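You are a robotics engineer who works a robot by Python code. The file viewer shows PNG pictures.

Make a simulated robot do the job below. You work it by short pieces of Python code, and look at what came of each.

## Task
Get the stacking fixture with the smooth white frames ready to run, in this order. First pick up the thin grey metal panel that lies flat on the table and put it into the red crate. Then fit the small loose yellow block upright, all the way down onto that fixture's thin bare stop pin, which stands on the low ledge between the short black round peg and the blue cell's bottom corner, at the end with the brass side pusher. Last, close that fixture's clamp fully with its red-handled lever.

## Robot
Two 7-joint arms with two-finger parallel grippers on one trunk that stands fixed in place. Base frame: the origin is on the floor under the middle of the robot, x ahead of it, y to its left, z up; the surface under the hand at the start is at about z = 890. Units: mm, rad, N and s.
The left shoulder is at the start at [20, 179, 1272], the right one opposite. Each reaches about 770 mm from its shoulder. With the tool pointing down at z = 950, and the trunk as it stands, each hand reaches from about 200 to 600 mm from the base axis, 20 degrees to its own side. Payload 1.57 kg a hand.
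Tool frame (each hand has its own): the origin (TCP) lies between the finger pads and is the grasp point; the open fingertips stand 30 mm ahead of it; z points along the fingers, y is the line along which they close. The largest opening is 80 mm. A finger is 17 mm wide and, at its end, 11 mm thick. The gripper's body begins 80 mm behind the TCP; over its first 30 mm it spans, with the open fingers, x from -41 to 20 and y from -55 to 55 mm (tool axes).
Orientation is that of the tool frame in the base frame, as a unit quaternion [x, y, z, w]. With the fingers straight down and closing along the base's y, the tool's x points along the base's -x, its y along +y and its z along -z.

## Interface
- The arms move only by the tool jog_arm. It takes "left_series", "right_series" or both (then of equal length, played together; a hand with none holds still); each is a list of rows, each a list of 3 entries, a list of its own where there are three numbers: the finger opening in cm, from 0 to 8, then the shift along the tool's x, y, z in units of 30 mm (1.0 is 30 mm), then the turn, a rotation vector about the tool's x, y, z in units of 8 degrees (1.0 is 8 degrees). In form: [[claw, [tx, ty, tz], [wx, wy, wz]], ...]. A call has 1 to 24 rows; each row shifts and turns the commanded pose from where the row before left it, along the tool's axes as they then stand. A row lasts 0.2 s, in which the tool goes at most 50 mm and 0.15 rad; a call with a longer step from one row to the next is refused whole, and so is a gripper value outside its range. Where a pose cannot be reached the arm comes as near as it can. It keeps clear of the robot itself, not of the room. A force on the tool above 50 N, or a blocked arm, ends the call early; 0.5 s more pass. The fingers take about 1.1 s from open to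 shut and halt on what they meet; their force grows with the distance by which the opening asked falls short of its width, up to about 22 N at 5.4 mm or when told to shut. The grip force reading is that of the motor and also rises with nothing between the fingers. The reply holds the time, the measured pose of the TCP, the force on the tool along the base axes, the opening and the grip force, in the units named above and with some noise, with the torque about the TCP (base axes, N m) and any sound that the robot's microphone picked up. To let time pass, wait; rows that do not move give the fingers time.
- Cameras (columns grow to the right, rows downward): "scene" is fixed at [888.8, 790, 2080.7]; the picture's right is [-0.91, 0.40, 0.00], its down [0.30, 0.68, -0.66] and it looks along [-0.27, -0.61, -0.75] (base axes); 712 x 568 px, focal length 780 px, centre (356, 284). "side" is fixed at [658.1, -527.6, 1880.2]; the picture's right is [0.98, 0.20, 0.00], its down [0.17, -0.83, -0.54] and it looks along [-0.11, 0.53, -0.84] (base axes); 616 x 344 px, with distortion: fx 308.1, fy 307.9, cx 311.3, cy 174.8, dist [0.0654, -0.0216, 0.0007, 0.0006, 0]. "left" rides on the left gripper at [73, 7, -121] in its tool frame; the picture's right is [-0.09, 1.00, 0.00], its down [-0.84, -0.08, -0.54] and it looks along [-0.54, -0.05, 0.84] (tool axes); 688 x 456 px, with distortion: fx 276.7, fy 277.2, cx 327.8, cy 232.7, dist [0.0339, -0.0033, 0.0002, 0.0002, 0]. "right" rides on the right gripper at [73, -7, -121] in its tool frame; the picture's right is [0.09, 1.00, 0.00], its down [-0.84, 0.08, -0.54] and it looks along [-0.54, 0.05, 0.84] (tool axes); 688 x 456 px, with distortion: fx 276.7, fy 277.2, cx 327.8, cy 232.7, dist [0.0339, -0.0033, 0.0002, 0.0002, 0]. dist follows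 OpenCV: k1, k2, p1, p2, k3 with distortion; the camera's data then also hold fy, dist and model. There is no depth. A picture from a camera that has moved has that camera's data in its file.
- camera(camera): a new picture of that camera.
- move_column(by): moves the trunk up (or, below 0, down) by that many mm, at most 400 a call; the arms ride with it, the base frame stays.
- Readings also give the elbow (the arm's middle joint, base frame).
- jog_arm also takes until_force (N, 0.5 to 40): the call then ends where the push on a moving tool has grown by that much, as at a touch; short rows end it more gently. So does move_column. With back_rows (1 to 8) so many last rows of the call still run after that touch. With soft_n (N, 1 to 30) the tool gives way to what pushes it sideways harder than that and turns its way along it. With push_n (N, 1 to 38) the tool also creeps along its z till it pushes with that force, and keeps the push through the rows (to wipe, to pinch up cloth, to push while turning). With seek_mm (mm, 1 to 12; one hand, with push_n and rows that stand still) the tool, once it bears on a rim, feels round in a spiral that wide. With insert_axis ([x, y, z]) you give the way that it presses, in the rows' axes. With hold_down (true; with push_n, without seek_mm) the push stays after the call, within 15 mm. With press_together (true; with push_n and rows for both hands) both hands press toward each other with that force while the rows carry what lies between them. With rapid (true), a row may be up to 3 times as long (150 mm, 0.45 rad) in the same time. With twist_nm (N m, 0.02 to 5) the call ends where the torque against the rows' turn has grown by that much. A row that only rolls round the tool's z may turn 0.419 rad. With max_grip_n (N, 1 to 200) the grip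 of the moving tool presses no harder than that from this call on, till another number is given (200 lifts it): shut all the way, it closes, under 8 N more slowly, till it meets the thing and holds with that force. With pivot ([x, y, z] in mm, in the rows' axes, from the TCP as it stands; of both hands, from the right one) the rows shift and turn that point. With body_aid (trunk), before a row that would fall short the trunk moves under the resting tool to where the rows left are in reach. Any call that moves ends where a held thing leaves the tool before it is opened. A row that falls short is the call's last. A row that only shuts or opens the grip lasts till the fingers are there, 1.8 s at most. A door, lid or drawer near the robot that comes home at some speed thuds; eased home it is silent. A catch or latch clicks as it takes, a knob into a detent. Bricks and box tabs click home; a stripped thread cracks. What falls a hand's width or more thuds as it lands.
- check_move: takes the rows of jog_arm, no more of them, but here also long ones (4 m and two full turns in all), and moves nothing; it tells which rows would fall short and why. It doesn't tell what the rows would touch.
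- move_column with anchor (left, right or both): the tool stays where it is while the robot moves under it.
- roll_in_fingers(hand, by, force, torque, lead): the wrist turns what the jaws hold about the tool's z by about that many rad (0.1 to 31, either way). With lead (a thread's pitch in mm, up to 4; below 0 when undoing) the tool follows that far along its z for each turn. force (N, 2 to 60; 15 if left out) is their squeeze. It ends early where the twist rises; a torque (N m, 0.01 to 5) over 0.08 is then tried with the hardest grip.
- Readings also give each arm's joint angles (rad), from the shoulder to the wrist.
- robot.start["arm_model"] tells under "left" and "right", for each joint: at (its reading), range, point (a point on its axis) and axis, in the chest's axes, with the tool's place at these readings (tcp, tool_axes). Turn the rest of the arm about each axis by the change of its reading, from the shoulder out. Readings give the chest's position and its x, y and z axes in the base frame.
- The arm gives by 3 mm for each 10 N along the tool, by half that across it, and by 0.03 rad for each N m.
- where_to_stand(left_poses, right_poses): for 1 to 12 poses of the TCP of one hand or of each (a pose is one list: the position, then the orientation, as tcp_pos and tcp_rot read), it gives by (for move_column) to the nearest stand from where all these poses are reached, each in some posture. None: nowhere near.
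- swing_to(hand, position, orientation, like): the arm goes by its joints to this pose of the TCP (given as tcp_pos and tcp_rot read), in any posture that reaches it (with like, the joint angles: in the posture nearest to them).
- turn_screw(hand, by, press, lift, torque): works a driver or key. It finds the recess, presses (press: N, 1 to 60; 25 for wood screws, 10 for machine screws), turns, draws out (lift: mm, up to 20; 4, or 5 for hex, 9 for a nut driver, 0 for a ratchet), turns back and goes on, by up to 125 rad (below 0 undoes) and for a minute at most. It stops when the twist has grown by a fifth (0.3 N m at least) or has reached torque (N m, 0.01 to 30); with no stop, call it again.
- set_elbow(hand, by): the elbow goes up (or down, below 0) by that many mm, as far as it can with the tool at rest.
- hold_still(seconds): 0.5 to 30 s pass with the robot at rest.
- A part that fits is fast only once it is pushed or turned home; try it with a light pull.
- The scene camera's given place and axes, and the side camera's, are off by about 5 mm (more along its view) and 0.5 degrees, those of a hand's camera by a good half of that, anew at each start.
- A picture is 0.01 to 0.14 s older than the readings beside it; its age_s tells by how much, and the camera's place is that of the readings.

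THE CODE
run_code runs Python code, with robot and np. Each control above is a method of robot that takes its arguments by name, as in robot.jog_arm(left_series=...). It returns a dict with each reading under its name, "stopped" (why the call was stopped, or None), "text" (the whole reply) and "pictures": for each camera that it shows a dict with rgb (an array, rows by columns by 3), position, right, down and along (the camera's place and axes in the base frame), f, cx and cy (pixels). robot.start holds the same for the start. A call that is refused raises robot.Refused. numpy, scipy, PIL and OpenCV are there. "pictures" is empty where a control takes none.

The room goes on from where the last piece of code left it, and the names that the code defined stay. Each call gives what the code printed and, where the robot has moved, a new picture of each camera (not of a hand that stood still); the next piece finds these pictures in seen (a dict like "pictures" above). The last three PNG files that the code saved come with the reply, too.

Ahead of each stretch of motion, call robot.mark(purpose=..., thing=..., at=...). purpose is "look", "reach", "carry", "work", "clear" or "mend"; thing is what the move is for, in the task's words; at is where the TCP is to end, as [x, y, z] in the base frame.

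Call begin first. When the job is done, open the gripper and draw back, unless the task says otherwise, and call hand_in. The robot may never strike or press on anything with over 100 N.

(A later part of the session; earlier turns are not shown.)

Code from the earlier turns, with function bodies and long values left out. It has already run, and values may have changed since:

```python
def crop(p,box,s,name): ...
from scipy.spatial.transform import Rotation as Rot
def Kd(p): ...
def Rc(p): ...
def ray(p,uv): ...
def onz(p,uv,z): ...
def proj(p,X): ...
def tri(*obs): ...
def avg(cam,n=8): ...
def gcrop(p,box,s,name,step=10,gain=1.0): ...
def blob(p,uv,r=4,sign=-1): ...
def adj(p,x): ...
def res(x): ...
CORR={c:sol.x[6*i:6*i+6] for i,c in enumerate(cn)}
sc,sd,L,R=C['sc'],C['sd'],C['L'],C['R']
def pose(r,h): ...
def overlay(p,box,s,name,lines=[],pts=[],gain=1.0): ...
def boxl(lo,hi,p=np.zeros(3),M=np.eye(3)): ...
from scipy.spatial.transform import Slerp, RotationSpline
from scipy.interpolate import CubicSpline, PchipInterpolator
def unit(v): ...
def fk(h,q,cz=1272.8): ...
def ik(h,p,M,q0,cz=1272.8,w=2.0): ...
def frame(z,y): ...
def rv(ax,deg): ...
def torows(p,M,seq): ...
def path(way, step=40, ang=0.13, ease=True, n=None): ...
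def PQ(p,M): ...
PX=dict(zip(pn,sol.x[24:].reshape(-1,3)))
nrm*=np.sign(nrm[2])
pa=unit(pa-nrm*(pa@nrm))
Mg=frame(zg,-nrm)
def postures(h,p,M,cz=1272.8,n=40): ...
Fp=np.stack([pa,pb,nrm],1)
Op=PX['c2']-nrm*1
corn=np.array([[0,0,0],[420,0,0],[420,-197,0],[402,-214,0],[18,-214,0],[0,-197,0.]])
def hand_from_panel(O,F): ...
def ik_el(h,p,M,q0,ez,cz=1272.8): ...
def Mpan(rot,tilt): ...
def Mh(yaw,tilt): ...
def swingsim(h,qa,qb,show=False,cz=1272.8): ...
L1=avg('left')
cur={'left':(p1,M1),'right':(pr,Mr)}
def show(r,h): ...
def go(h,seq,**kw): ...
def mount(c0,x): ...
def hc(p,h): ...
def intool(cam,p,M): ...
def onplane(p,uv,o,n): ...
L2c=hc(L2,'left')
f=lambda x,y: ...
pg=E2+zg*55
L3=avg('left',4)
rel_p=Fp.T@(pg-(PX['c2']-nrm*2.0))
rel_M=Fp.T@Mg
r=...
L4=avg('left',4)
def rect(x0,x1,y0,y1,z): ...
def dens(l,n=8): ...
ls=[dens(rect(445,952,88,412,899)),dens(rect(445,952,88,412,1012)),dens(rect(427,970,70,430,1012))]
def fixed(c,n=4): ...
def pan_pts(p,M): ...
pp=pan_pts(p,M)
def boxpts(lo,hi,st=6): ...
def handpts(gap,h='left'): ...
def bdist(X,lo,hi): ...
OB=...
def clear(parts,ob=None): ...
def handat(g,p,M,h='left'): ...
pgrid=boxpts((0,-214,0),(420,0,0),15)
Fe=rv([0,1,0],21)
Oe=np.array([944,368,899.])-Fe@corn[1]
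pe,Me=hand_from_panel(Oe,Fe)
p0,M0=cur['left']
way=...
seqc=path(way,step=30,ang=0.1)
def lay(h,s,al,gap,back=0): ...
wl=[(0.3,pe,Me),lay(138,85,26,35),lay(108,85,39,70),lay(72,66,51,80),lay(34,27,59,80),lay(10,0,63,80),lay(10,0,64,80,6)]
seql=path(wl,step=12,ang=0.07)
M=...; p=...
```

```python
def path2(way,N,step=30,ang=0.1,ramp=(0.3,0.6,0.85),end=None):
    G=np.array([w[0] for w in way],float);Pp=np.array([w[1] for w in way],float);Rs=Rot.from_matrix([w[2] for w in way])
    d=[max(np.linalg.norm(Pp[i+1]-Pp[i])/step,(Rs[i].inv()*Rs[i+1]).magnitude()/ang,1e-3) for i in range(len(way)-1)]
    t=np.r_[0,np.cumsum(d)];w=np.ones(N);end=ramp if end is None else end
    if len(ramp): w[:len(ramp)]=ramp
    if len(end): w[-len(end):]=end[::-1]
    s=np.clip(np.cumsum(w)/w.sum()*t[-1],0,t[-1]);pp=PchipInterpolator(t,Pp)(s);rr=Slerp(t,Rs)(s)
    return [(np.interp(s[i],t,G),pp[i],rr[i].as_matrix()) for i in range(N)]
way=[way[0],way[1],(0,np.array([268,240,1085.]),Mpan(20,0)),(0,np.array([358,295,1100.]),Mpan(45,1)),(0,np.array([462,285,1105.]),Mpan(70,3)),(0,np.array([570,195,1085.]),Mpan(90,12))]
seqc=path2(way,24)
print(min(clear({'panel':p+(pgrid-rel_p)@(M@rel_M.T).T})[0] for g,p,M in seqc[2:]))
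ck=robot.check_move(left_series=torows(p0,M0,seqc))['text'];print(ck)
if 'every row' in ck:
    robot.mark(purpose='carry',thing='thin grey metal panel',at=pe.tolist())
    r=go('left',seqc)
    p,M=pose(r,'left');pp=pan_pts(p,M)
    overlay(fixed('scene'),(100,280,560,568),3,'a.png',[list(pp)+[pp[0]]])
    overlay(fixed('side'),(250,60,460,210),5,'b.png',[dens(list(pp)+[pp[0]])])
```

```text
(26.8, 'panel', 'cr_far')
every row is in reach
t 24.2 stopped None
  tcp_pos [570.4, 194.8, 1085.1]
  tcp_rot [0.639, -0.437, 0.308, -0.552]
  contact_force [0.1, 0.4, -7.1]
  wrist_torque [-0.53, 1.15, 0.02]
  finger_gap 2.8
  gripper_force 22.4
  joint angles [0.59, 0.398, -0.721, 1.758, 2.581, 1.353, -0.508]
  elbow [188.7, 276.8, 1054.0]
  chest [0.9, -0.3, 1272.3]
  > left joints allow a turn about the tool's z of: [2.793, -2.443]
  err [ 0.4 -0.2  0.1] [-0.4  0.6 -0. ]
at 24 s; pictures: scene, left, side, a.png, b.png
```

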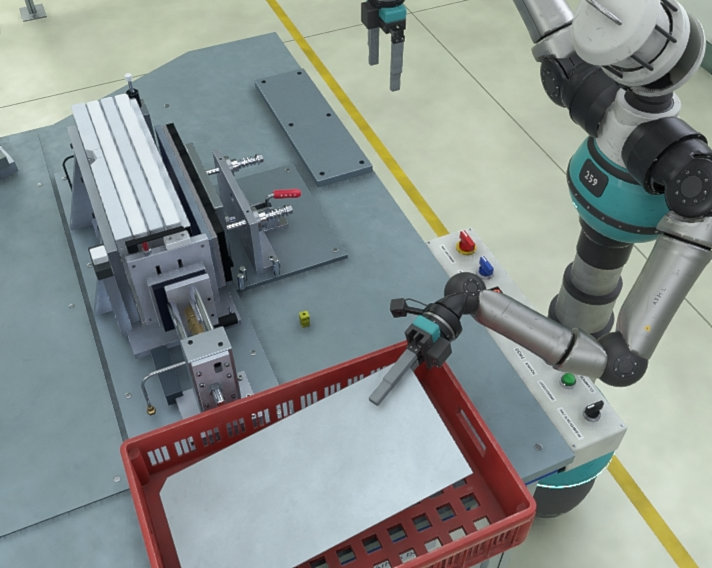

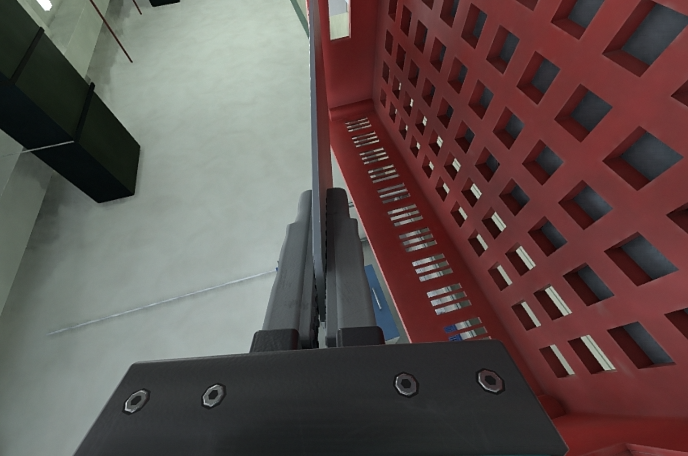

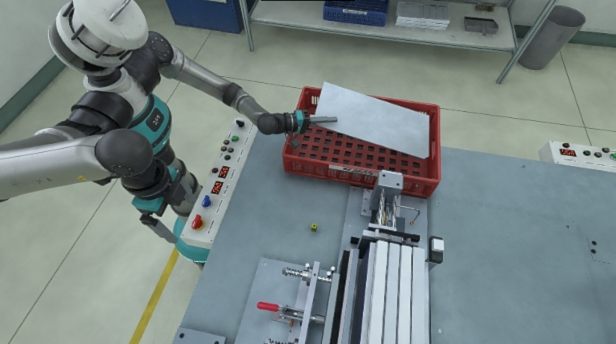

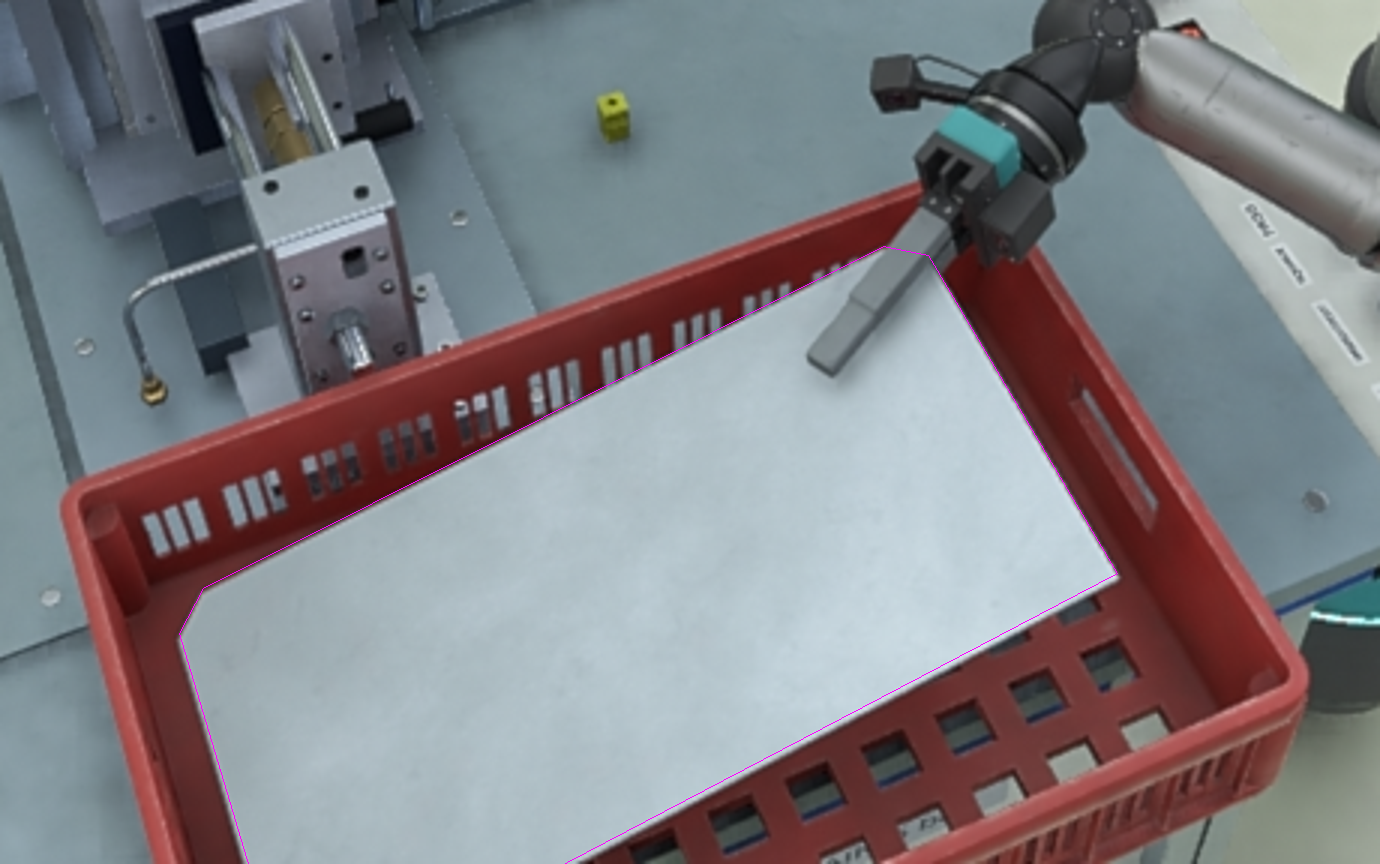

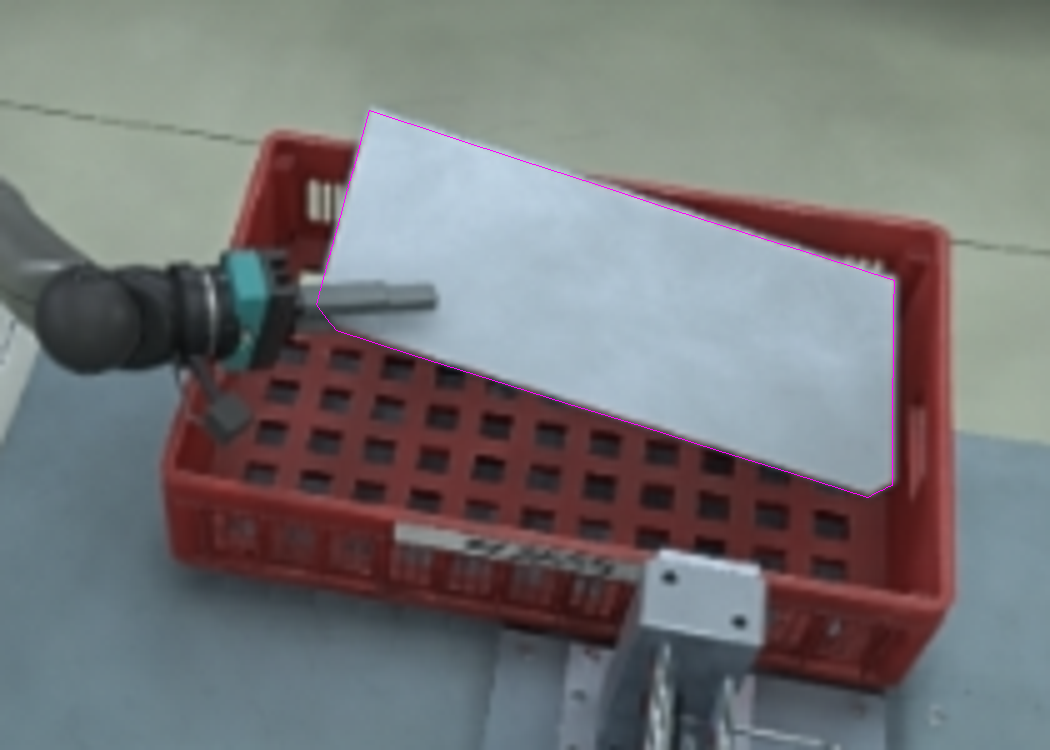

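```python
p0,M0=cur['left']
seqd=path2([(0,p0,M0),(0,pe+[-2,0,2],Me)],7,ramp=(0.6,),end=(0.25,0.5,0.8))
print(robot.check_move(left_series=torows(p0,M0,seqd+seql))['text'])
for ez in (990,1010,1040):
    q=np.array(r['left_joint angles']);print(ez)
    for g,p,M in wl:
        q,e=ik_el('left',p,M,q,ez);print('   ',p,q.round(2).tolist(),round(e,1),fk('left',q)[2][3])
q=np.array(r['left_joint angles'])
for g,p,M in seqd+seql:
    q,e=ik('left',p,M,q);print(p,q.round(2).tolist(),round(e,1),fk('left',q)[2][3])
```

```text
every row is in reach
990
    [ 599.2  191.2 1031.3] [0.43, -0.08, -0.18, 1.52, 2.35, 0.98, -0.97] 1.7 [ 167.   150.1 1021.5]
    [ 599.3  194.8 1027.6] [0.48, -0.08, -0.15, 1.53, 2.48, 1.09, -0.91] 2.3 [ 178.6  151.7 1028.5]
    [596.9 198.3 998.6] [0.55, -0.07, -0.11, 1.46, 2.65, 1.25, -0.99] 3.4 [ 195.6  156.4 1039.9]
    [579.2 193.2 967.2] [0.58, -0.06, -0.09, 1.41, 2.78, 1.4, -1.03] 4.0 [ 202.2  159.8 1044.7]
    [555.8 183.5 955.2] [0.57, -0.06, -0.09, 1.44, 2.85, 1.54, -1.05] 3.9 [ 201.7  160.3 1044.3]
    [545.  178.5 952.9] [0.58, -0.06, -0.08, 1.44, 2.89, 1.61, -1.05] 4.1 [ 203.3  160.6 1045.5]
    [540.4 176.1 952.5] [0.58, -0.06, -0.09, 1.45, 2.9, 1.64, -1.05] 4.0 [ 202.4  160.2 1044.9]
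1010
    [ 599.2  191.2 1031.3] [0.44, -0.08, -0.18, 1.52, 2.34, 0.98, -0.96] 0.7 [ 168.   149.9 1022.1]
    [ 599.3  194.8 1027.6] [0.48, -0.08, -0.15, 1.52, 2.48, 1.1, -0.91] 1.2 [ 179.7  151.4 1029.2]
    [596.9 198.3 998.6] [0.55, -0.07, -0.11, 1.45, 2.65, 1.25, -0.99] 2.1 [ 196.8  156.2 1040.9]
    [579.2 193.2 967.2] [0.58, -0.06, -0.09, 1.4, 2.78, 1.4, -1.03] 2.6 [ 203.5  159.7 1045.8]
    [555.8 183.5 955.2] [0.58, -0.06, -0.09, 1.43, 2.85, 1.54, -1.05] 2.6 [ 203.   160.2 1045.3]
    [545.  178.5 952.9] [0.59, -0.06, -0.08, 1.43, 2.89, 1.62, -1.05] 2.7 [ 204.6  160.4 1046.6]
    [540.4 176.1 952.5] [0.58, -0.06, -0.09, 1.45, 2.9, 1.64, -1.05] 2.6 [ 203.8  160.1 1046. ]
1040
    [ 599.2  191.2 1031.3] [0.55, 0.21, -0.54, 1.52, 2.54, 1.2, -0.67] 0.0 [ 191.1  225.1 1040. ]
    [ 599.3  194.8 1027.6] [0.55, 0.14, -0.42, 1.52, 2.64, 1.24, -0.68] 0.0 [ 194.6  209.2 1040. ]
    [596.9 198.3 998.6] [0.56, -0.07, -0.11, 1.44, 2.65, 1.26, -0.99] 0.2 [ 198.8  155.9 1042.4]
    [579.2 193.2 967.2] [0.59, -0.06, -0.09, 1.39, 2.78, 1.4, -1.03] 0.6 [ 205.6  159.4 1047.5]
    [555.8 183.5 955.2] [0.59, -0.06, -0.09, 1.42, 2.85, 1.54, -1.05] 0.5 [ 205.1  160.  1047. ]
    [545.  178.5 952.9] [0.6, -0.06, -0.08, 1.42, 2.89, 1.62, -1.05] 0.6 [ 206.7  160.2 1048.4]
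    [540.4 176.1 952.5] [0.59, -0.06, -0.09, 1.43, 2.9, 1.64, -1.05] 0.6 [ 205.8  159.9 1047.7]
[ 573.2  194.6 1079. ] [0.58, 0.38, -0.71, 1.73, 2.56, 1.33, -0.52] 0.0 [ 189.2  270.6 1052.3]
[ 578.5  193.8 1068.9] [0.57, 0.36, -0.69, 1.69, 2.57, 1.31, -0.54] 0.0 [ 190.1  263.9 1050.4]
[ 583.7  193.1 1058.9] [0.57, 0.33, -0.67, 1.65, 2.58, 1.29, -0.56] 0.0 [ 191.4  257.  1048.8]
[ 589.   192.4 1048.8] [0.58, 0.3, -0.65, 1.6, 2.58, 1.27, -0.59] 0.0 [ 192.9  250.  1047.7]
[ 593.2  191.8 1040.8] [0.58, 0.28, -0.63, 1.57, 2.59, 1.25, -0.61] 0.0 [ 194.1  243.6 1046.7]
[ 595.9  191.4 1035.8] [0.57, 0.26, -0.61, 1.54, 2.58, 1.24, -0.62] 0.0 [ 194.4  238.5 1045.5]
[ 597.2  191.2 1033.3] [0.57, 0.24, -0.59, 1.53, 2.57, 1.23, -0.64] 0.0 [ 193.9  234.3 1044.1]
[ 599.3  192.  1031.1] [0.57, 0.22, -0.56, 1.52, 2.59, 1.22, -0.65] 0.0 [ 194.5  228.4 1043.2]
[ 599.3  193.2 1030.1] [0.56, 0.19, -0.51, 1.52, 2.61, 1.23, -0.65] 0.0 [ 195.   221.8 1042.2]
[ 599.3  194.4 1028.4] [0.56, 0.17, -0.46, 1.52, 2.64, 1.24, -0.66] 0.0 [ 195.5  215.1 1041.5]
[ 599.2  195.7 1024.7] [0.57, 0.14, -0.41, 1.51, 2.68, 1.27, -0.7] 0.0 [ 198.2  209.2 1042.7]
[ 598.6  197.1 1015.7] [0.58, 0.12, -0.37, 1.49, 2.73, 1.29, -0.76] 0.0 [ 200.9  203.5 1044.2]
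[ 597.6  198.2 1004.4] [0.59, 0.09, -0.32, 1.46, 2.77, 1.31, -0.81] 0.0 [ 203.5  197.3 1045.6]
[595.9 198.2 994. ] [0.6, 0.06, -0.27, 1.43, 2.79, 1.33, -0.86] 0.0 [ 206.4  190.4 1047.6]
[590.8 196.8 982.5] [0.6, 0.04, -0.23, 1.41, 2.81, 1.36, -0.91] 0.0 [ 207.2  183.3 1048. ]
[583.5 194.6 971.8] [0.6, 0.01, -0.18, 1.39, 2.83, 1.4, -0.95] 0.0 [ 207.2  176.  1048. ]
[575.5 191.9 964.3] [0.6, -0.02, -0.13, 1.39, 2.83, 1.44, -1.0] 0.0 [ 207.4  168.7 1048.4]
[565.3 187.7 958.6] [0.59, -0.05, -0.09, 1.4, 2.83, 1.49, -1.04] 0.0 [ 206.   160.9 1047.7]
[554.4 182.9 954.8] [0.59, -0.08, -0.05, 1.41, 2.83, 1.54, -1.07] 0.0 [ 205.1  153.1 1047.8]
[545.2 178.6 952.9] [0.6, -0.11, -0.01, 1.42, 2.82, 1.6, -1.11] 0.0 [ 206.   145.7 1049.5]
[540.4 176.1 952.5] [0.59, -0.14, 0.01, 1.43, 2.8, 1.62, -1.13] 0.0 [ 204.7  139.9 1049.3]
at 24 s; pictures: scene, side
```

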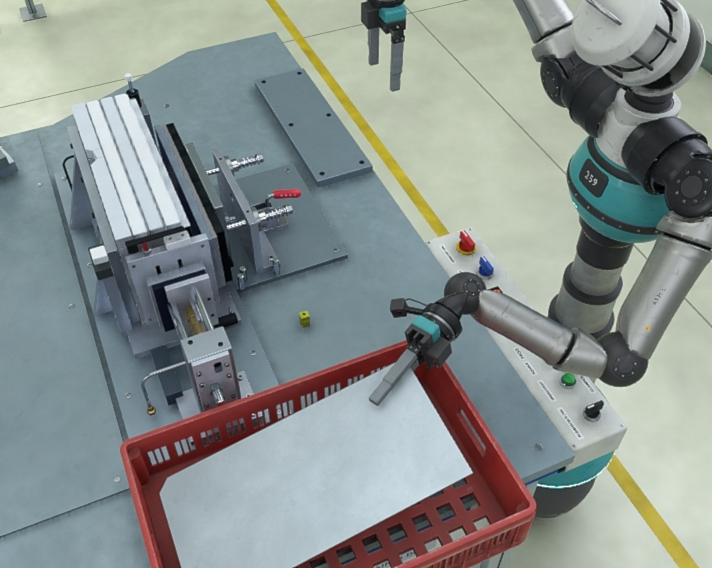

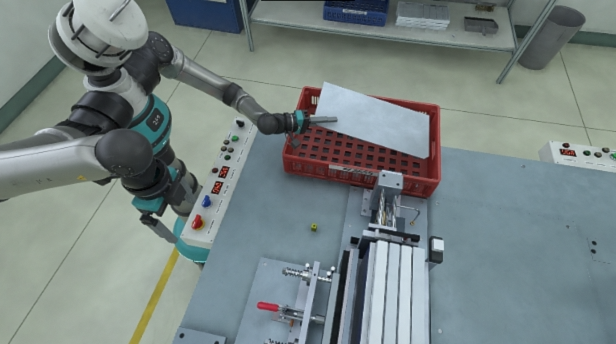

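```python
seqd=path2([(0,p0,M0),(0,pe+[-2,0,1.5],Me)],9,ramp=(0.5,0.9),end=(0.12,0.25,0.5,0.8))
r=go('left',seqd)
p,M=pose(r,'left');pp=pan_pts(p,M);print(pp)
```

```text
t 27.0 stopped None
  tcp_pos [597.9, 191.6, 1032.0]
  tcp_rot [0.656, -0.475, 0.262, -0.524]
  contact_force [1.0, -1.0, -5.9]
  wrist_torque [-0.39, 0.54, -0.05]
  finger_gap 2.8
  gripper_force 22.2
  joint angles [0.628, 0.326, -0.726, 1.534, 2.639, 1.279, -0.532]
  elbow [200.1, 253.1, 1056.3]
  chest [0.8, -0.4, 1272.3]
  > left joints allow a turn about the tool's z of: [2.618, -2.443]
  err [ 0.7  0.4 -0.8] [ 0.1 -0.6  0. ]
[[ 550.4  368.3 1050. ]
 [ 944.   368.6  903.5]
 [ 944.   171.6  903.2]
 [ 927.2  154.6  909.4]
 [ 567.3  154.3 1043.4]
 [ 550.4  171.3 1049.7]]
at 27 s; pictures: scene, left, side
```

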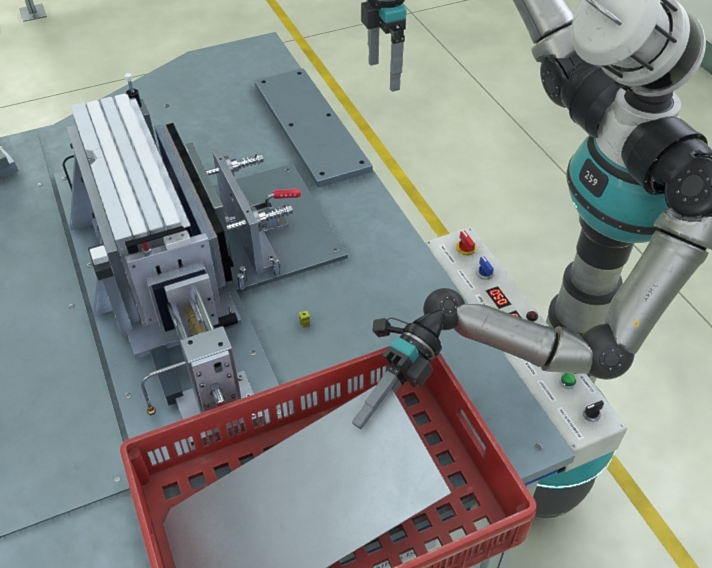

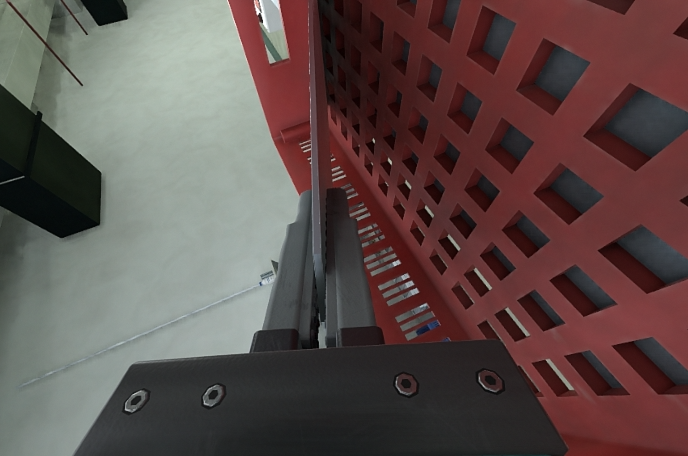

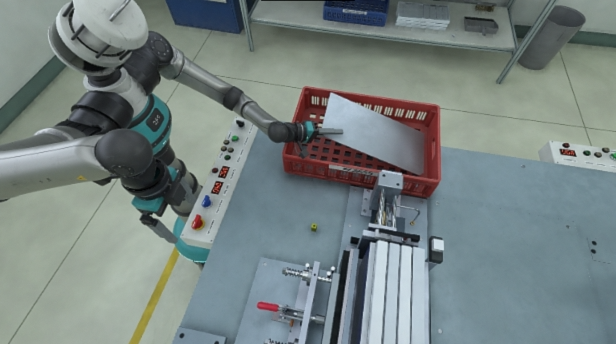

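```python
OB['cr_floor']=((426,70,880),(970,430,900))
def lay(h,s,al,gap,yw,back=0,xf=944,yk=171):
    K=np.array([xf-np.sqrt(420**2-h**2),yk,900+h]);M=Mh(yw,al)
    return (gap/10,K+M[:,0]*3+M[:,2]*(s-30)-M[:,1]*gap/2-back*np.array([np.cos(np.radians(yw)),np.sin(np.radians(yw)),0]),M)
p0,M0=cur['left']
s1=[(1.0,p0,M0)]+path2([(1.2,p0,M0),lay(136,85,26,35,28),lay(108,85,38,66,30),lay(88,80,46,80,32)],10,step=12,ang=0.07,ramp=(0.5,),end=(0.6,))
s2=path([s1[-1],lay(66,60,52,80,34),lay(34,27,58,80,36),lay(10,0,61,80,37),lay(10,0,62,80,37,6)],step=12,ang=0.07)
print(robot.check_move(left_series=torows(p0,M0,s1+s2))['text'],min(clear(handat(g,p,M))[0] for g,p,M in s1))
robot.mark(purpose='carry',thing='thin grey metal panel',at=s2[-1][1].tolist())
r=go('left',s1)
crop(avg('scene',3),(280,300,520,540),4,'a.png')
```

```text
every row is in reach (22.8, 'f+', 'cr_floor')
t 29.9 stopped None
  tcp_pos [588.6, 202.4, 978.6]
  tcp_rot [0.81, -0.45, 0.181, -0.329]
  contact_force [-0.7, -1.0, -3.1]
  wrist_torque [0.09, -0.18, 0.0]
  finger_gap 80.1
  gripper_force 0.6
  joint angles [0.623, 0.03, -0.234, 1.368, 2.782, 1.401, -0.836]
  elbow [213.5, 183.8, 1050.7]
  chest [0.6, -0.6, 1272.1]
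  > left joints allow a turn about the tool's z of: [2.269, -1.396]
  err [-0.2  0.3 -1.2] [ 0.2 -0.  -0. ]
at 30 s; pictures: scene, left, side, a.png
```

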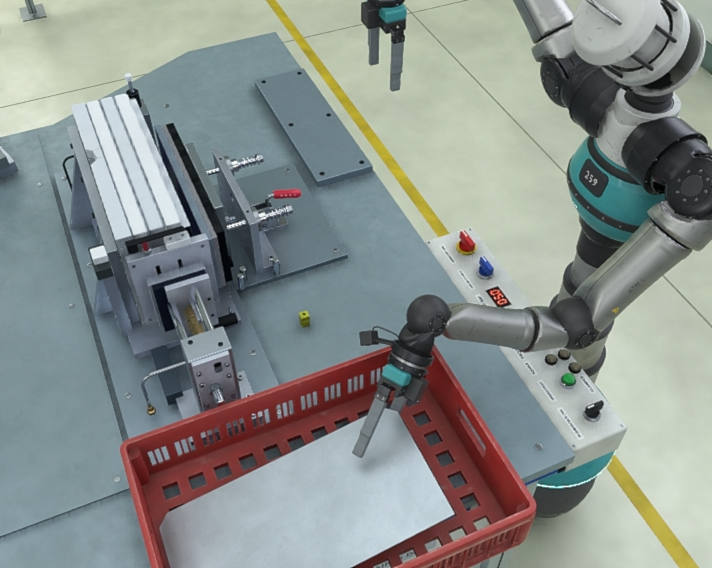

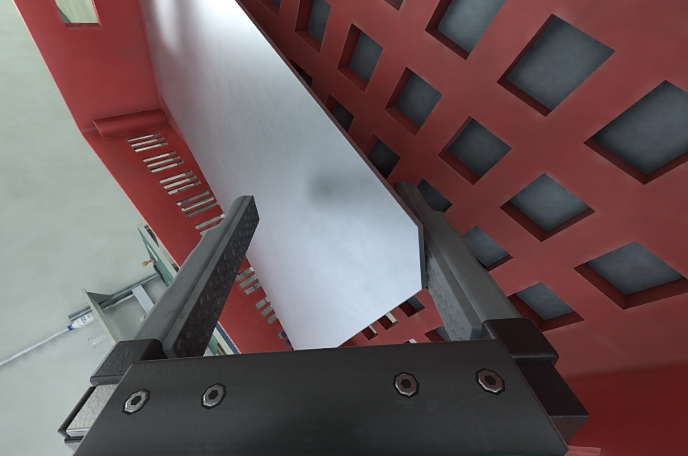

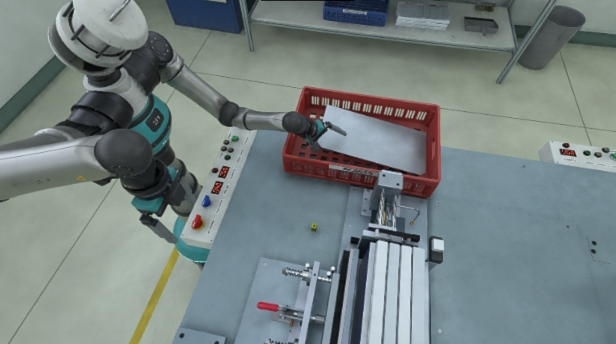

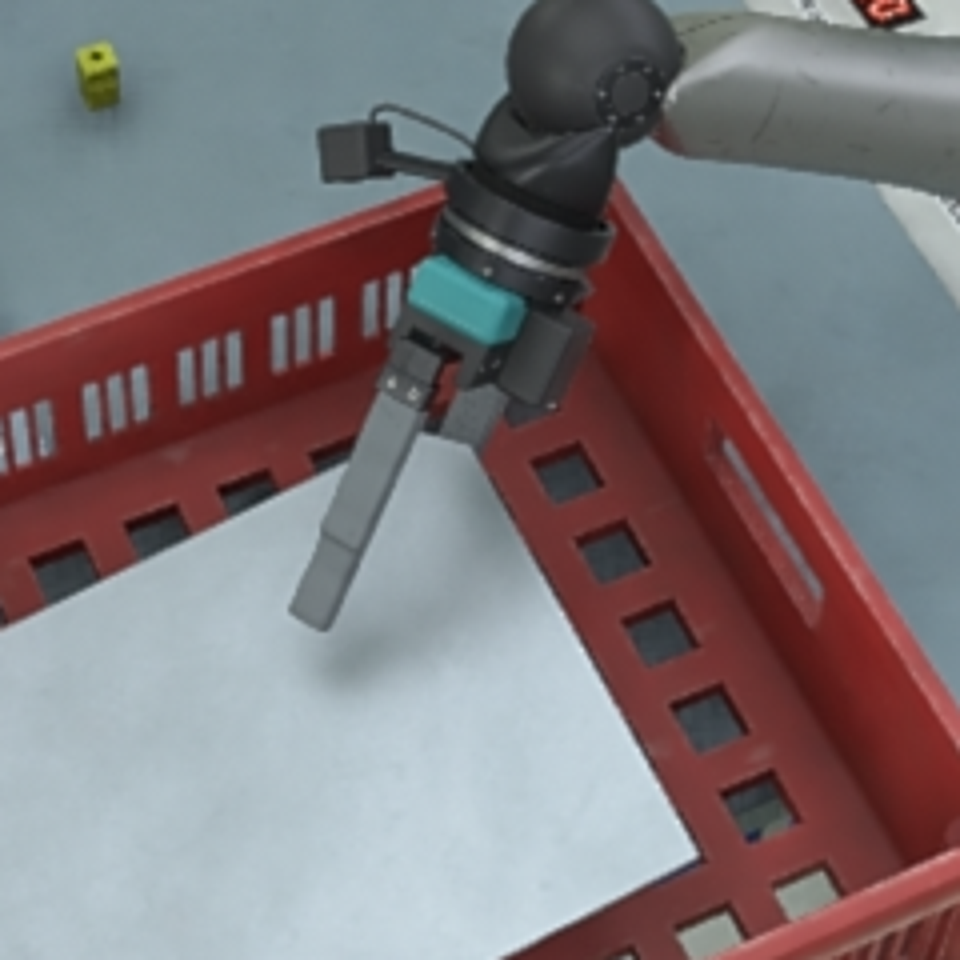

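```python
p,M=pose(r,'left');Lx=hc(avg('left',3),'left');T=intool(Lx,p,M)
k=onplane(T,(423,289),[0,39.5,0],[0,1,0]);print(k,p+M@k)
print(tri((Lx,(421,290)),(sc,(280+473/4-.5,300+448/4-.5))))
print('c2',tri((sc,(280+703/4-.5,300+856/4-.5)),(sd,(327.5,104.5))))
for g,pp_,MM in s2: print(pp_,clear(handat(g,pp_,MM),{k:v for k,v in OB.items() if k!='table'}))
```

```text
[-10.   39.5 -37.1] [537.4 182.2 977.7]
(array([537.8, 179.8, 981.2]), [0.4, 0.4])
c2 (array([539.5, 374.7, 980.7]), [2.6, 2.6])
[583.1 200.4 974.8] [(18.4, 'f+', 'cr_floor'), (35.8, 'cam', 'cr_r')]
[573.2 196.8 967.5] [(12.4, 'f+', 'cr_floor'), (34.2, 'cam', 'cr_r')]
[562.7 192.3 961.5] [(7.7, 'f+', 'cr_floor'), (33.2, 'cam', 'cr_r')]
[551.9 186.8 957.4] [(5.1, 'f+', 'cr_floor'), (29.7, 'body', 'cr_near')]
[542.7 181.2 955.7] [(4.7, 'f+', 'cr_floor'), (24.9, 'body', 'cr_near')]
[538.1 177.8 955.3] [(4.8, 'f+', 'cr_floor'), (21.7, 'f+', 'cr_near')]
at 30 s; pictures: none, as the robot has not moved
```

```python
p0,M0=cur['left'];kw=dict(xf=953,yk=177)
s2=path2([(8,p0,M0),lay(58,50,51,80,34,**kw),lay(32,24,56,80,36,**kw),lay(10,0,59,80,37,**kw),lay(10,0,60,80,37,6,**kw)],10,step=12,ang=0.07,ramp=(0.6,),end=(0.5,0.7))
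ck=robot.check_move(left_series=torows(p0,M0,s2))['text'];print(ck,[clear(handat(g,p,M),{k:v for k,v in OB.items() if k!='table'}) for g,p,M in s2[-2:]])
if 'every row' in ck:
    robot.mark(purpose='carry',thing='thin grey metal panel',at=s2[-1][1].tolist())
    r=go('left',s2)
```

```text
every row is in reach [[(4.3, 'f+', 'cr_floor'), (28.0, 'body', 'cr_near')], [(4.5, 'f+', 'cr_floor'), (26.8, 'body', 'cr_near')]]
t 32.8 stopped None
  tcp_pos [546.2, 183.0, 955.0]
  tcp_rot [0.863, -0.431, 0.118, -0.233]
  contact_force [0.3, 0.2, -0.7]
  wrist_torque [0.0, -0.03, -0.02]
  finger_gap 79.5
  gripper_force 0.0
  joint angles [0.597, -0.166, 0.003, 1.4, 2.672, 1.569, -0.97]
  elbow [204.0, 131.5, 1051.8]
  chest [0.9, -0.3, 1273.1]
  > left joints allow a turn about the tool's z of: [2.094, -0.349]
  err [ 0.4  0.2 -1. ] [ 0.1 -0.3 -0.1]
at 33 s; pictures: scene, left, side
```

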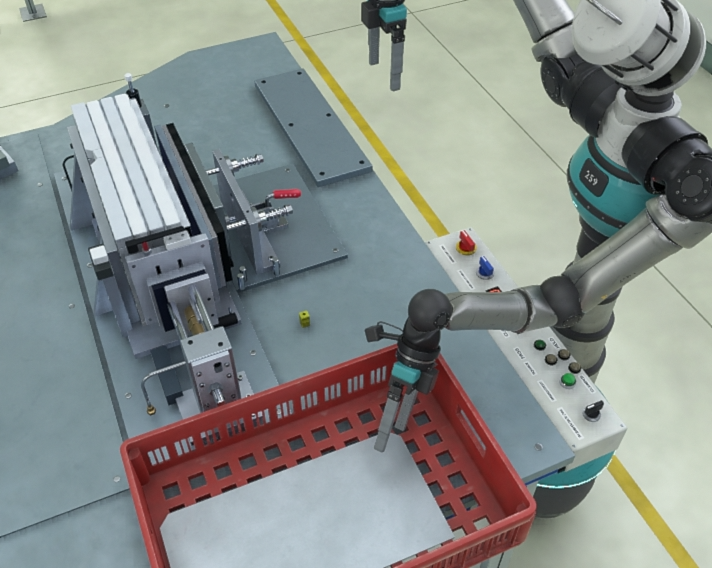

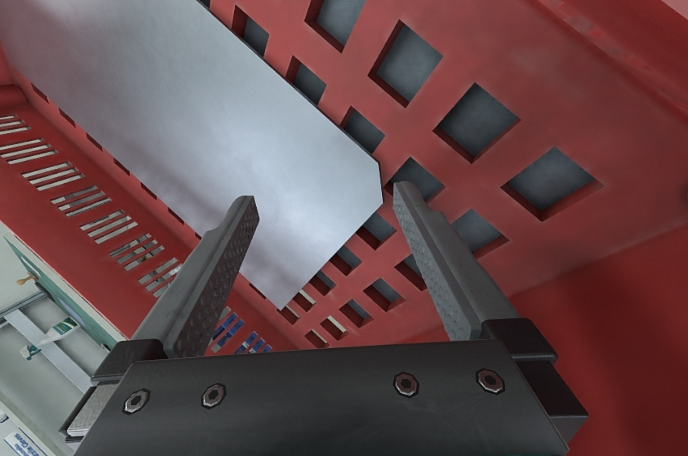

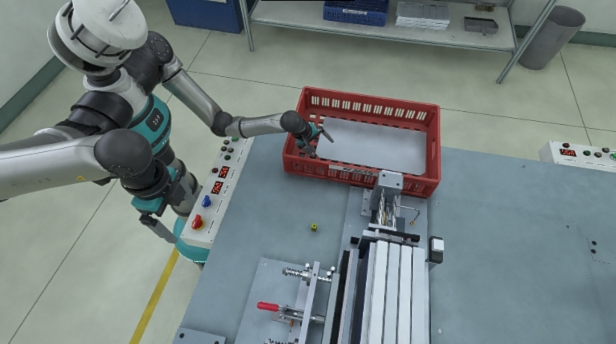

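```python
rL=r
L1c=hc(L1,'left');L3c=hc(L3,'left');L4c=hc(L4,'left')
sc=fixed('scene',16);sd=fixed('side',16);R=hc(avg('right',16),'right')
gcrop(L1c,(320,10,470,120),9,'a.png',10,0.7)
gcrop(sd,(295,205,385,275),14,'b.png',10,0.7)
gcrop(L2c,(255,90,335,170),14,'c.png',10,0.7)
```

```text
at 33 s; pictures: a.png, b.png, c.png
```

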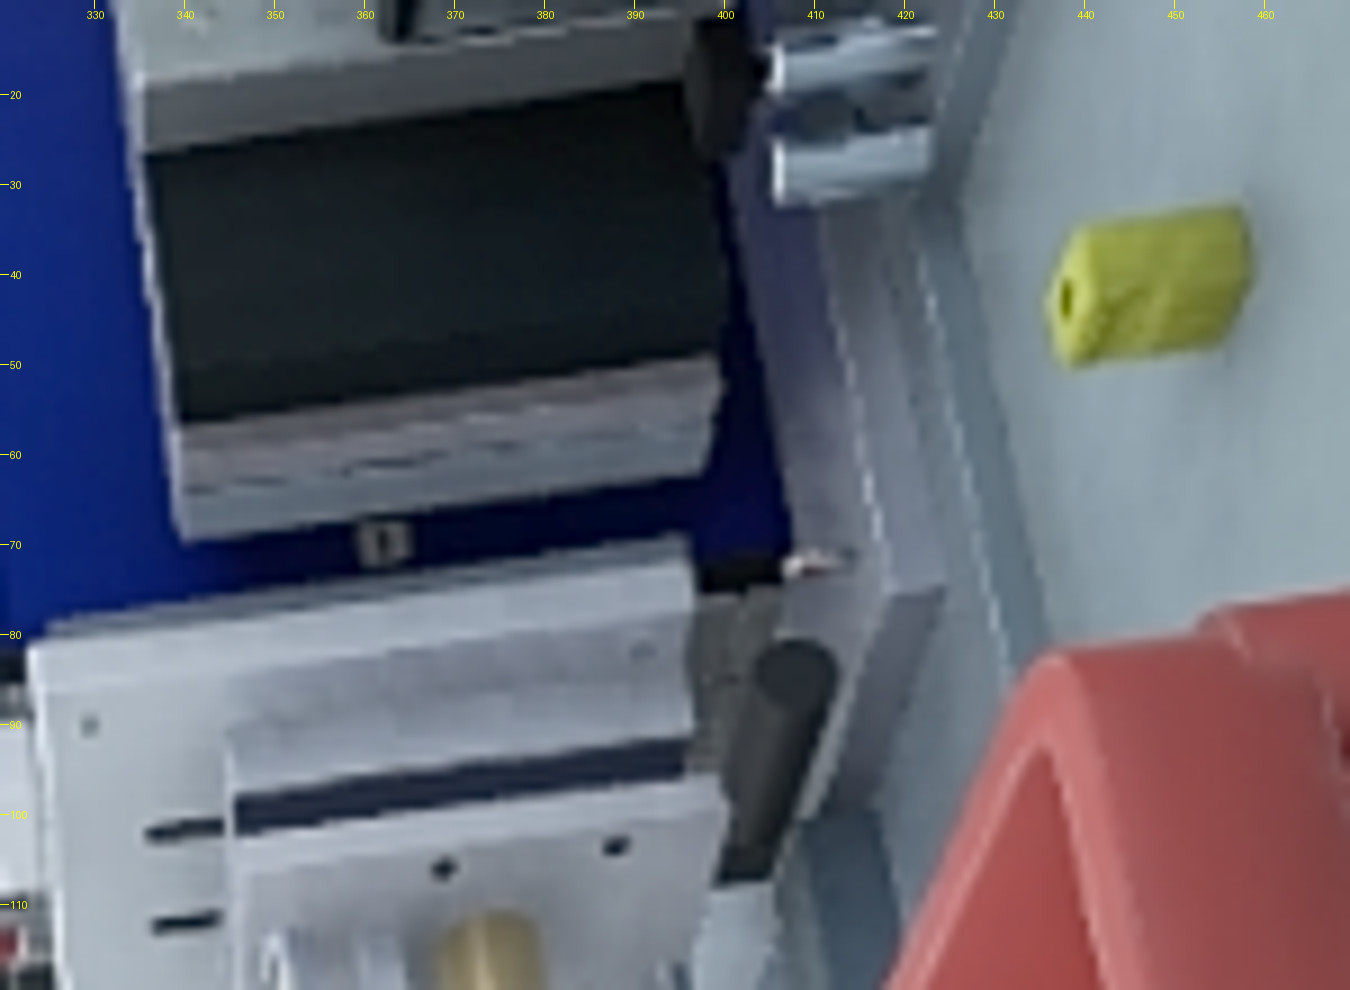

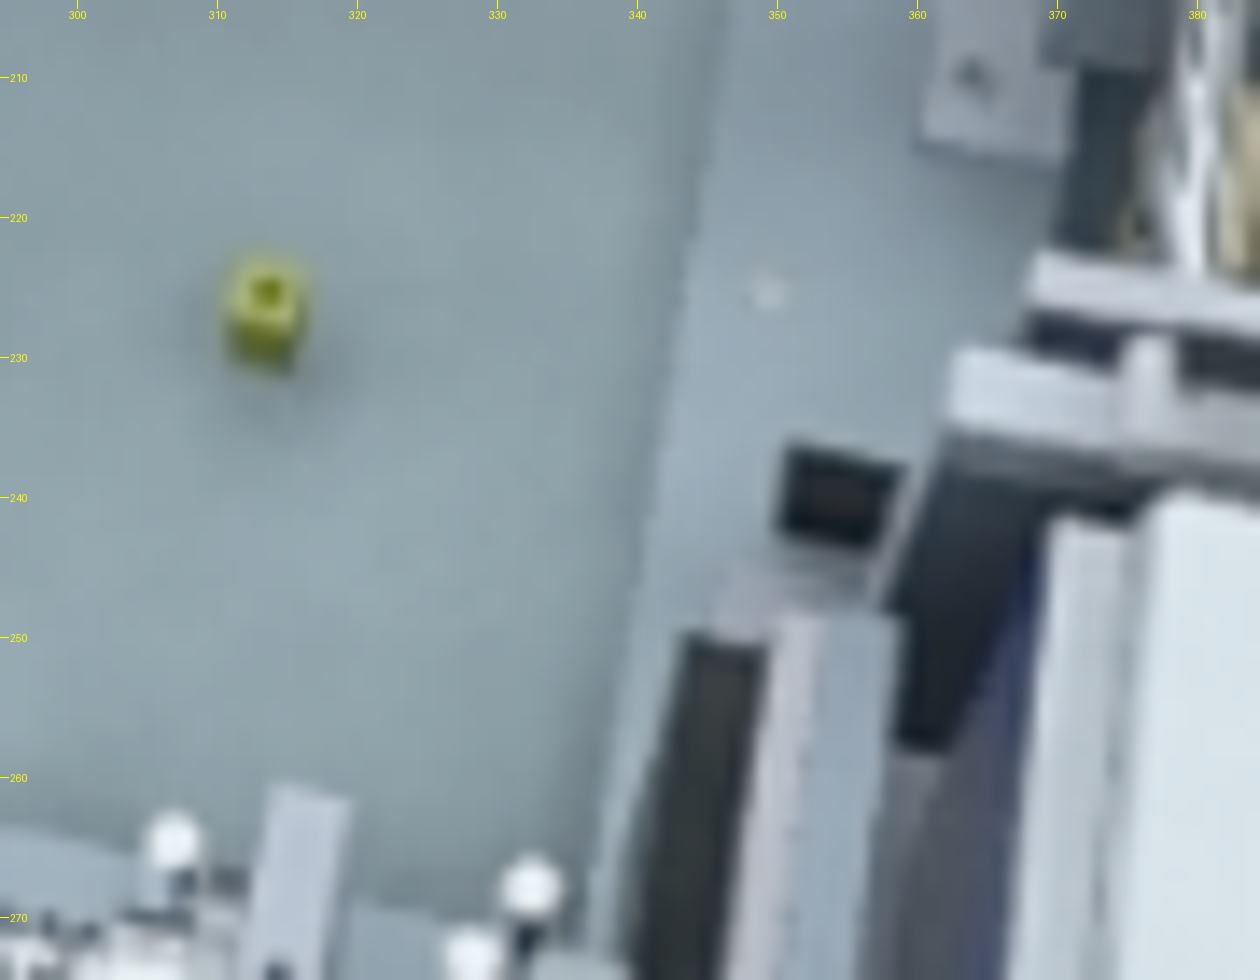

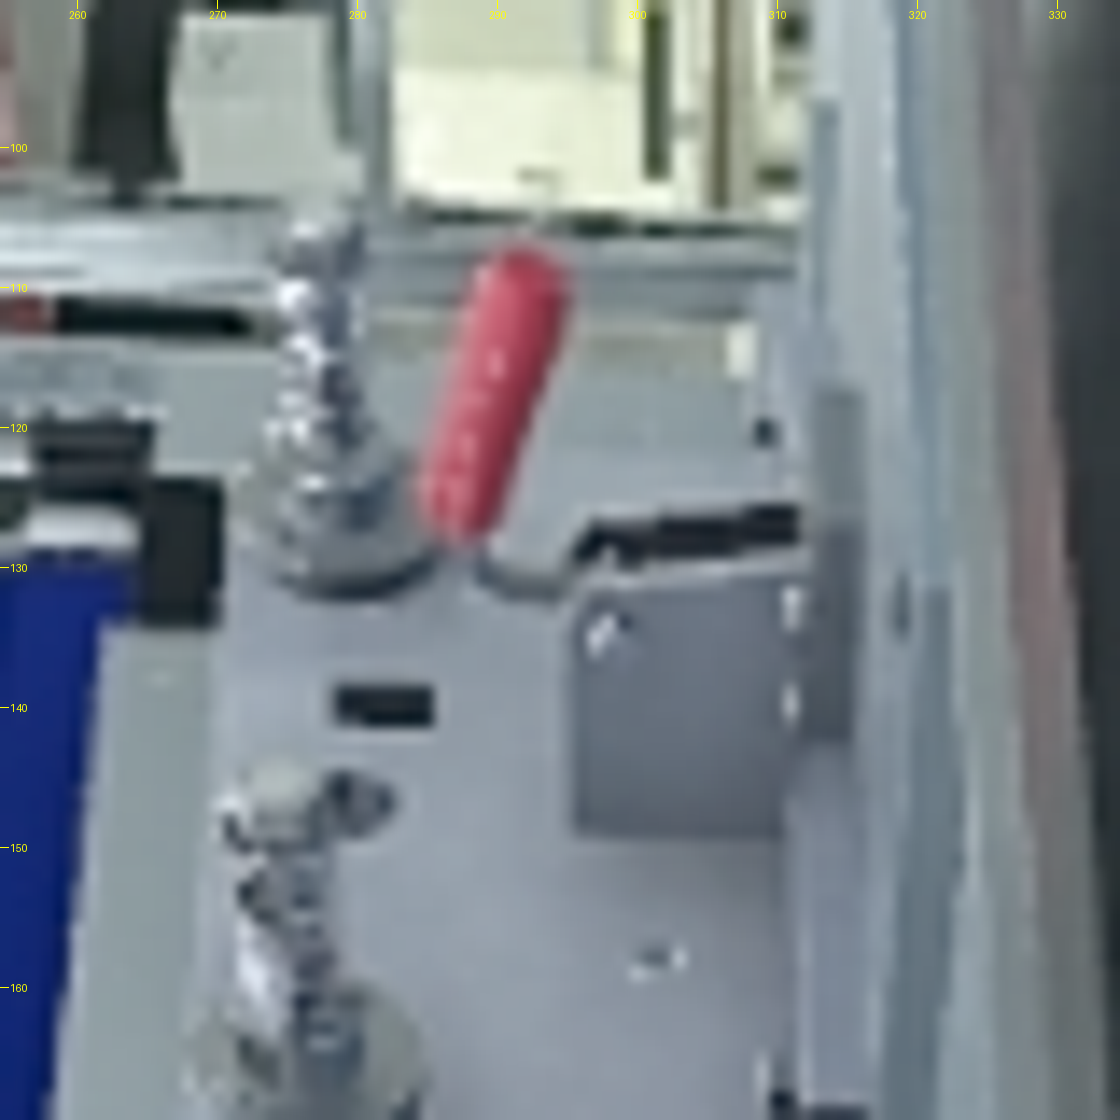

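```python
print('blk top',tri((sc,(303.7,313.4)),(sd,(313.7,225.3)),(L,(239.8,186.3)),(L1c,(438,42.6))))
print('pin top',tri((sc,(229,307.5)),(R,(366.7,282)),(L1c,(406.7,72.3))))
print('pin base',tri((R,(366.4,277.8)),(L1c,(414,71.5))))
print('peg end',tri((sc,(235.7,317.5)),(sd,(350.3,239.5)),(R,(381,285)),(L1c,(408,85))))
print('ledge corner',tri((sc,(240.5,319.5)),(R,(376,274)),(L1c,(418.5,75.5))))
print('pad corner top (black/grey)',tri((sd,(349.7,250.5)),(L1c,(339.5,56.5)),(sc,(216.5,233.5))))
print('pad corner top front',tri((sd,(343.3,249.6)),(L1c,(336,26.5)),(sc,(223.5,231))))
print('grey pad corner top',tri((sd,(358.7,248.7)),(L1c,(340,69.5))),tri((sd,(350.3,248.3)),(sc,(216,237))))
print('black bottom',tri((sc,(231,280)),(R,(346,276.5)),(L1c,(399.5,42))))
print('pusher plate top corner',tri((sd,(362.7,229.2)),(sc,(207,238)),(L1c,(323.5,86))))
print('pusher plate top corner2',tri((sd,(362.2,234.8)),(sc,(205,233.5)),(L1c,(323,81))))
print('pusher plate bottom',tri((R,(359,293)),(L1c,(396,71.5))))
print('post1',tri((sc,(240,275.5)),(sd,(332.5,267.8)),(L1c,(405.8,29))))
print('post3',tri((sc,(275.5,259)),(sd,(306.8,264.5)),(R,(342,241))))
print('vplate corner',tri((sd,(313.7,260.5)),(R,(335.5,281.5)),(L,(139,238.5))))
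print('spring end',tri((sd,(282.5,270.7)),(R,(319,238)),(L,(103,193.5)),(sc,(290.5,208.5))))
print('spring2 end',tri((L,(4,201)),(sc,(261.5,157.5))))
print('pivot',tri((L2c,(297.8,134.5)),(L,(93.5,192.5))))
print('blk corners',[onz(sc,uv,921) for uv in [(298.6,312),(306.3,309.8),(309,316),(300.8,318.4)]])
gcrop(sc,(215,160,315,250),12,'a.png',10,0.7)
gcrop(R,(240,180,310,260),14,'b.png',10,0.7)
gcrop(sd,(245,285,335,335),14,'c.png',10,0.7)
```

```text
blk top (array([ 586.9, -125.8,  921. ]), [0.2, 0.7, 0.6, 1.3])
pin top (array([ 714.9, -188.9,  933.5]), [1.5, 0.4, 1.7])
pin base (array([ 713.1, -188.1,  919.5]), [0.7, 0.7])
peg end (array([ 713. , -155.5,  938.4]), [1.0, 0.7, 2.6, 1.5])
ledge corner (array([ 702. , -166. ,  915.8]), [1.0, 0.9, 1.2])
pad corner top (black/grey) (array([ 705. , -242.6, 1078.2]), [2.0, 1.7, 0.9])
pad corner top front (array([ 679.5, -256.4, 1078.6]), [16.2, 26.8, 13.9])
grey pad corner top (array([ 729. , -232.7, 1078.6]), [0.8, 0.8]) (array([ 707.7, -234.9, 1076.7]), [0.0, 0.0])
black bottom (array([ 690.6, -243.3,  946.4]), [2.3, 1.5, 2.8])
pusher plate top corner (array([ 729.8, -194.3, 1120.6]), [1.0, 0.9, 1.4])
pusher plate top corner2 (array([ 730.1, -208.5, 1119.7]), [0.4, 1.1, 1.2])
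pusher plate bottom (array([ 729.3, -207.5,  953.9]), [1.9, 1.9])
post1 (array([ 671. , -255.6,  936.4]), [0.1, 0.8, 0.9])
post3 (array([ 593.9, -262.7,  944.7]), [0.8, 1.0, 1.0])
vplate corner (array([ 617.1, -276.6, 1044.4]), [0.9, 0.7, 0.2])
spring end (array([ 538.7, -313.1, 1020.4]), [2.5, 1.7, 1.4, 2.1])
spring2 end (array([ 539.5, -478.8, 1021.9]), [2.6, 2.6])
pivot (array([ 561.3, -390. ,  954.4]), [0.8, 0.8])
blk corners [array([ 594.8, -133.1,  921. ]), array([ 579.2, -132.3,  921. ]), array([ 580.1, -115.7,  921. ]), array([ 596.7, -116.5,  921. ])]
at 33 s; pictures: a.png, b.png, c.png
```

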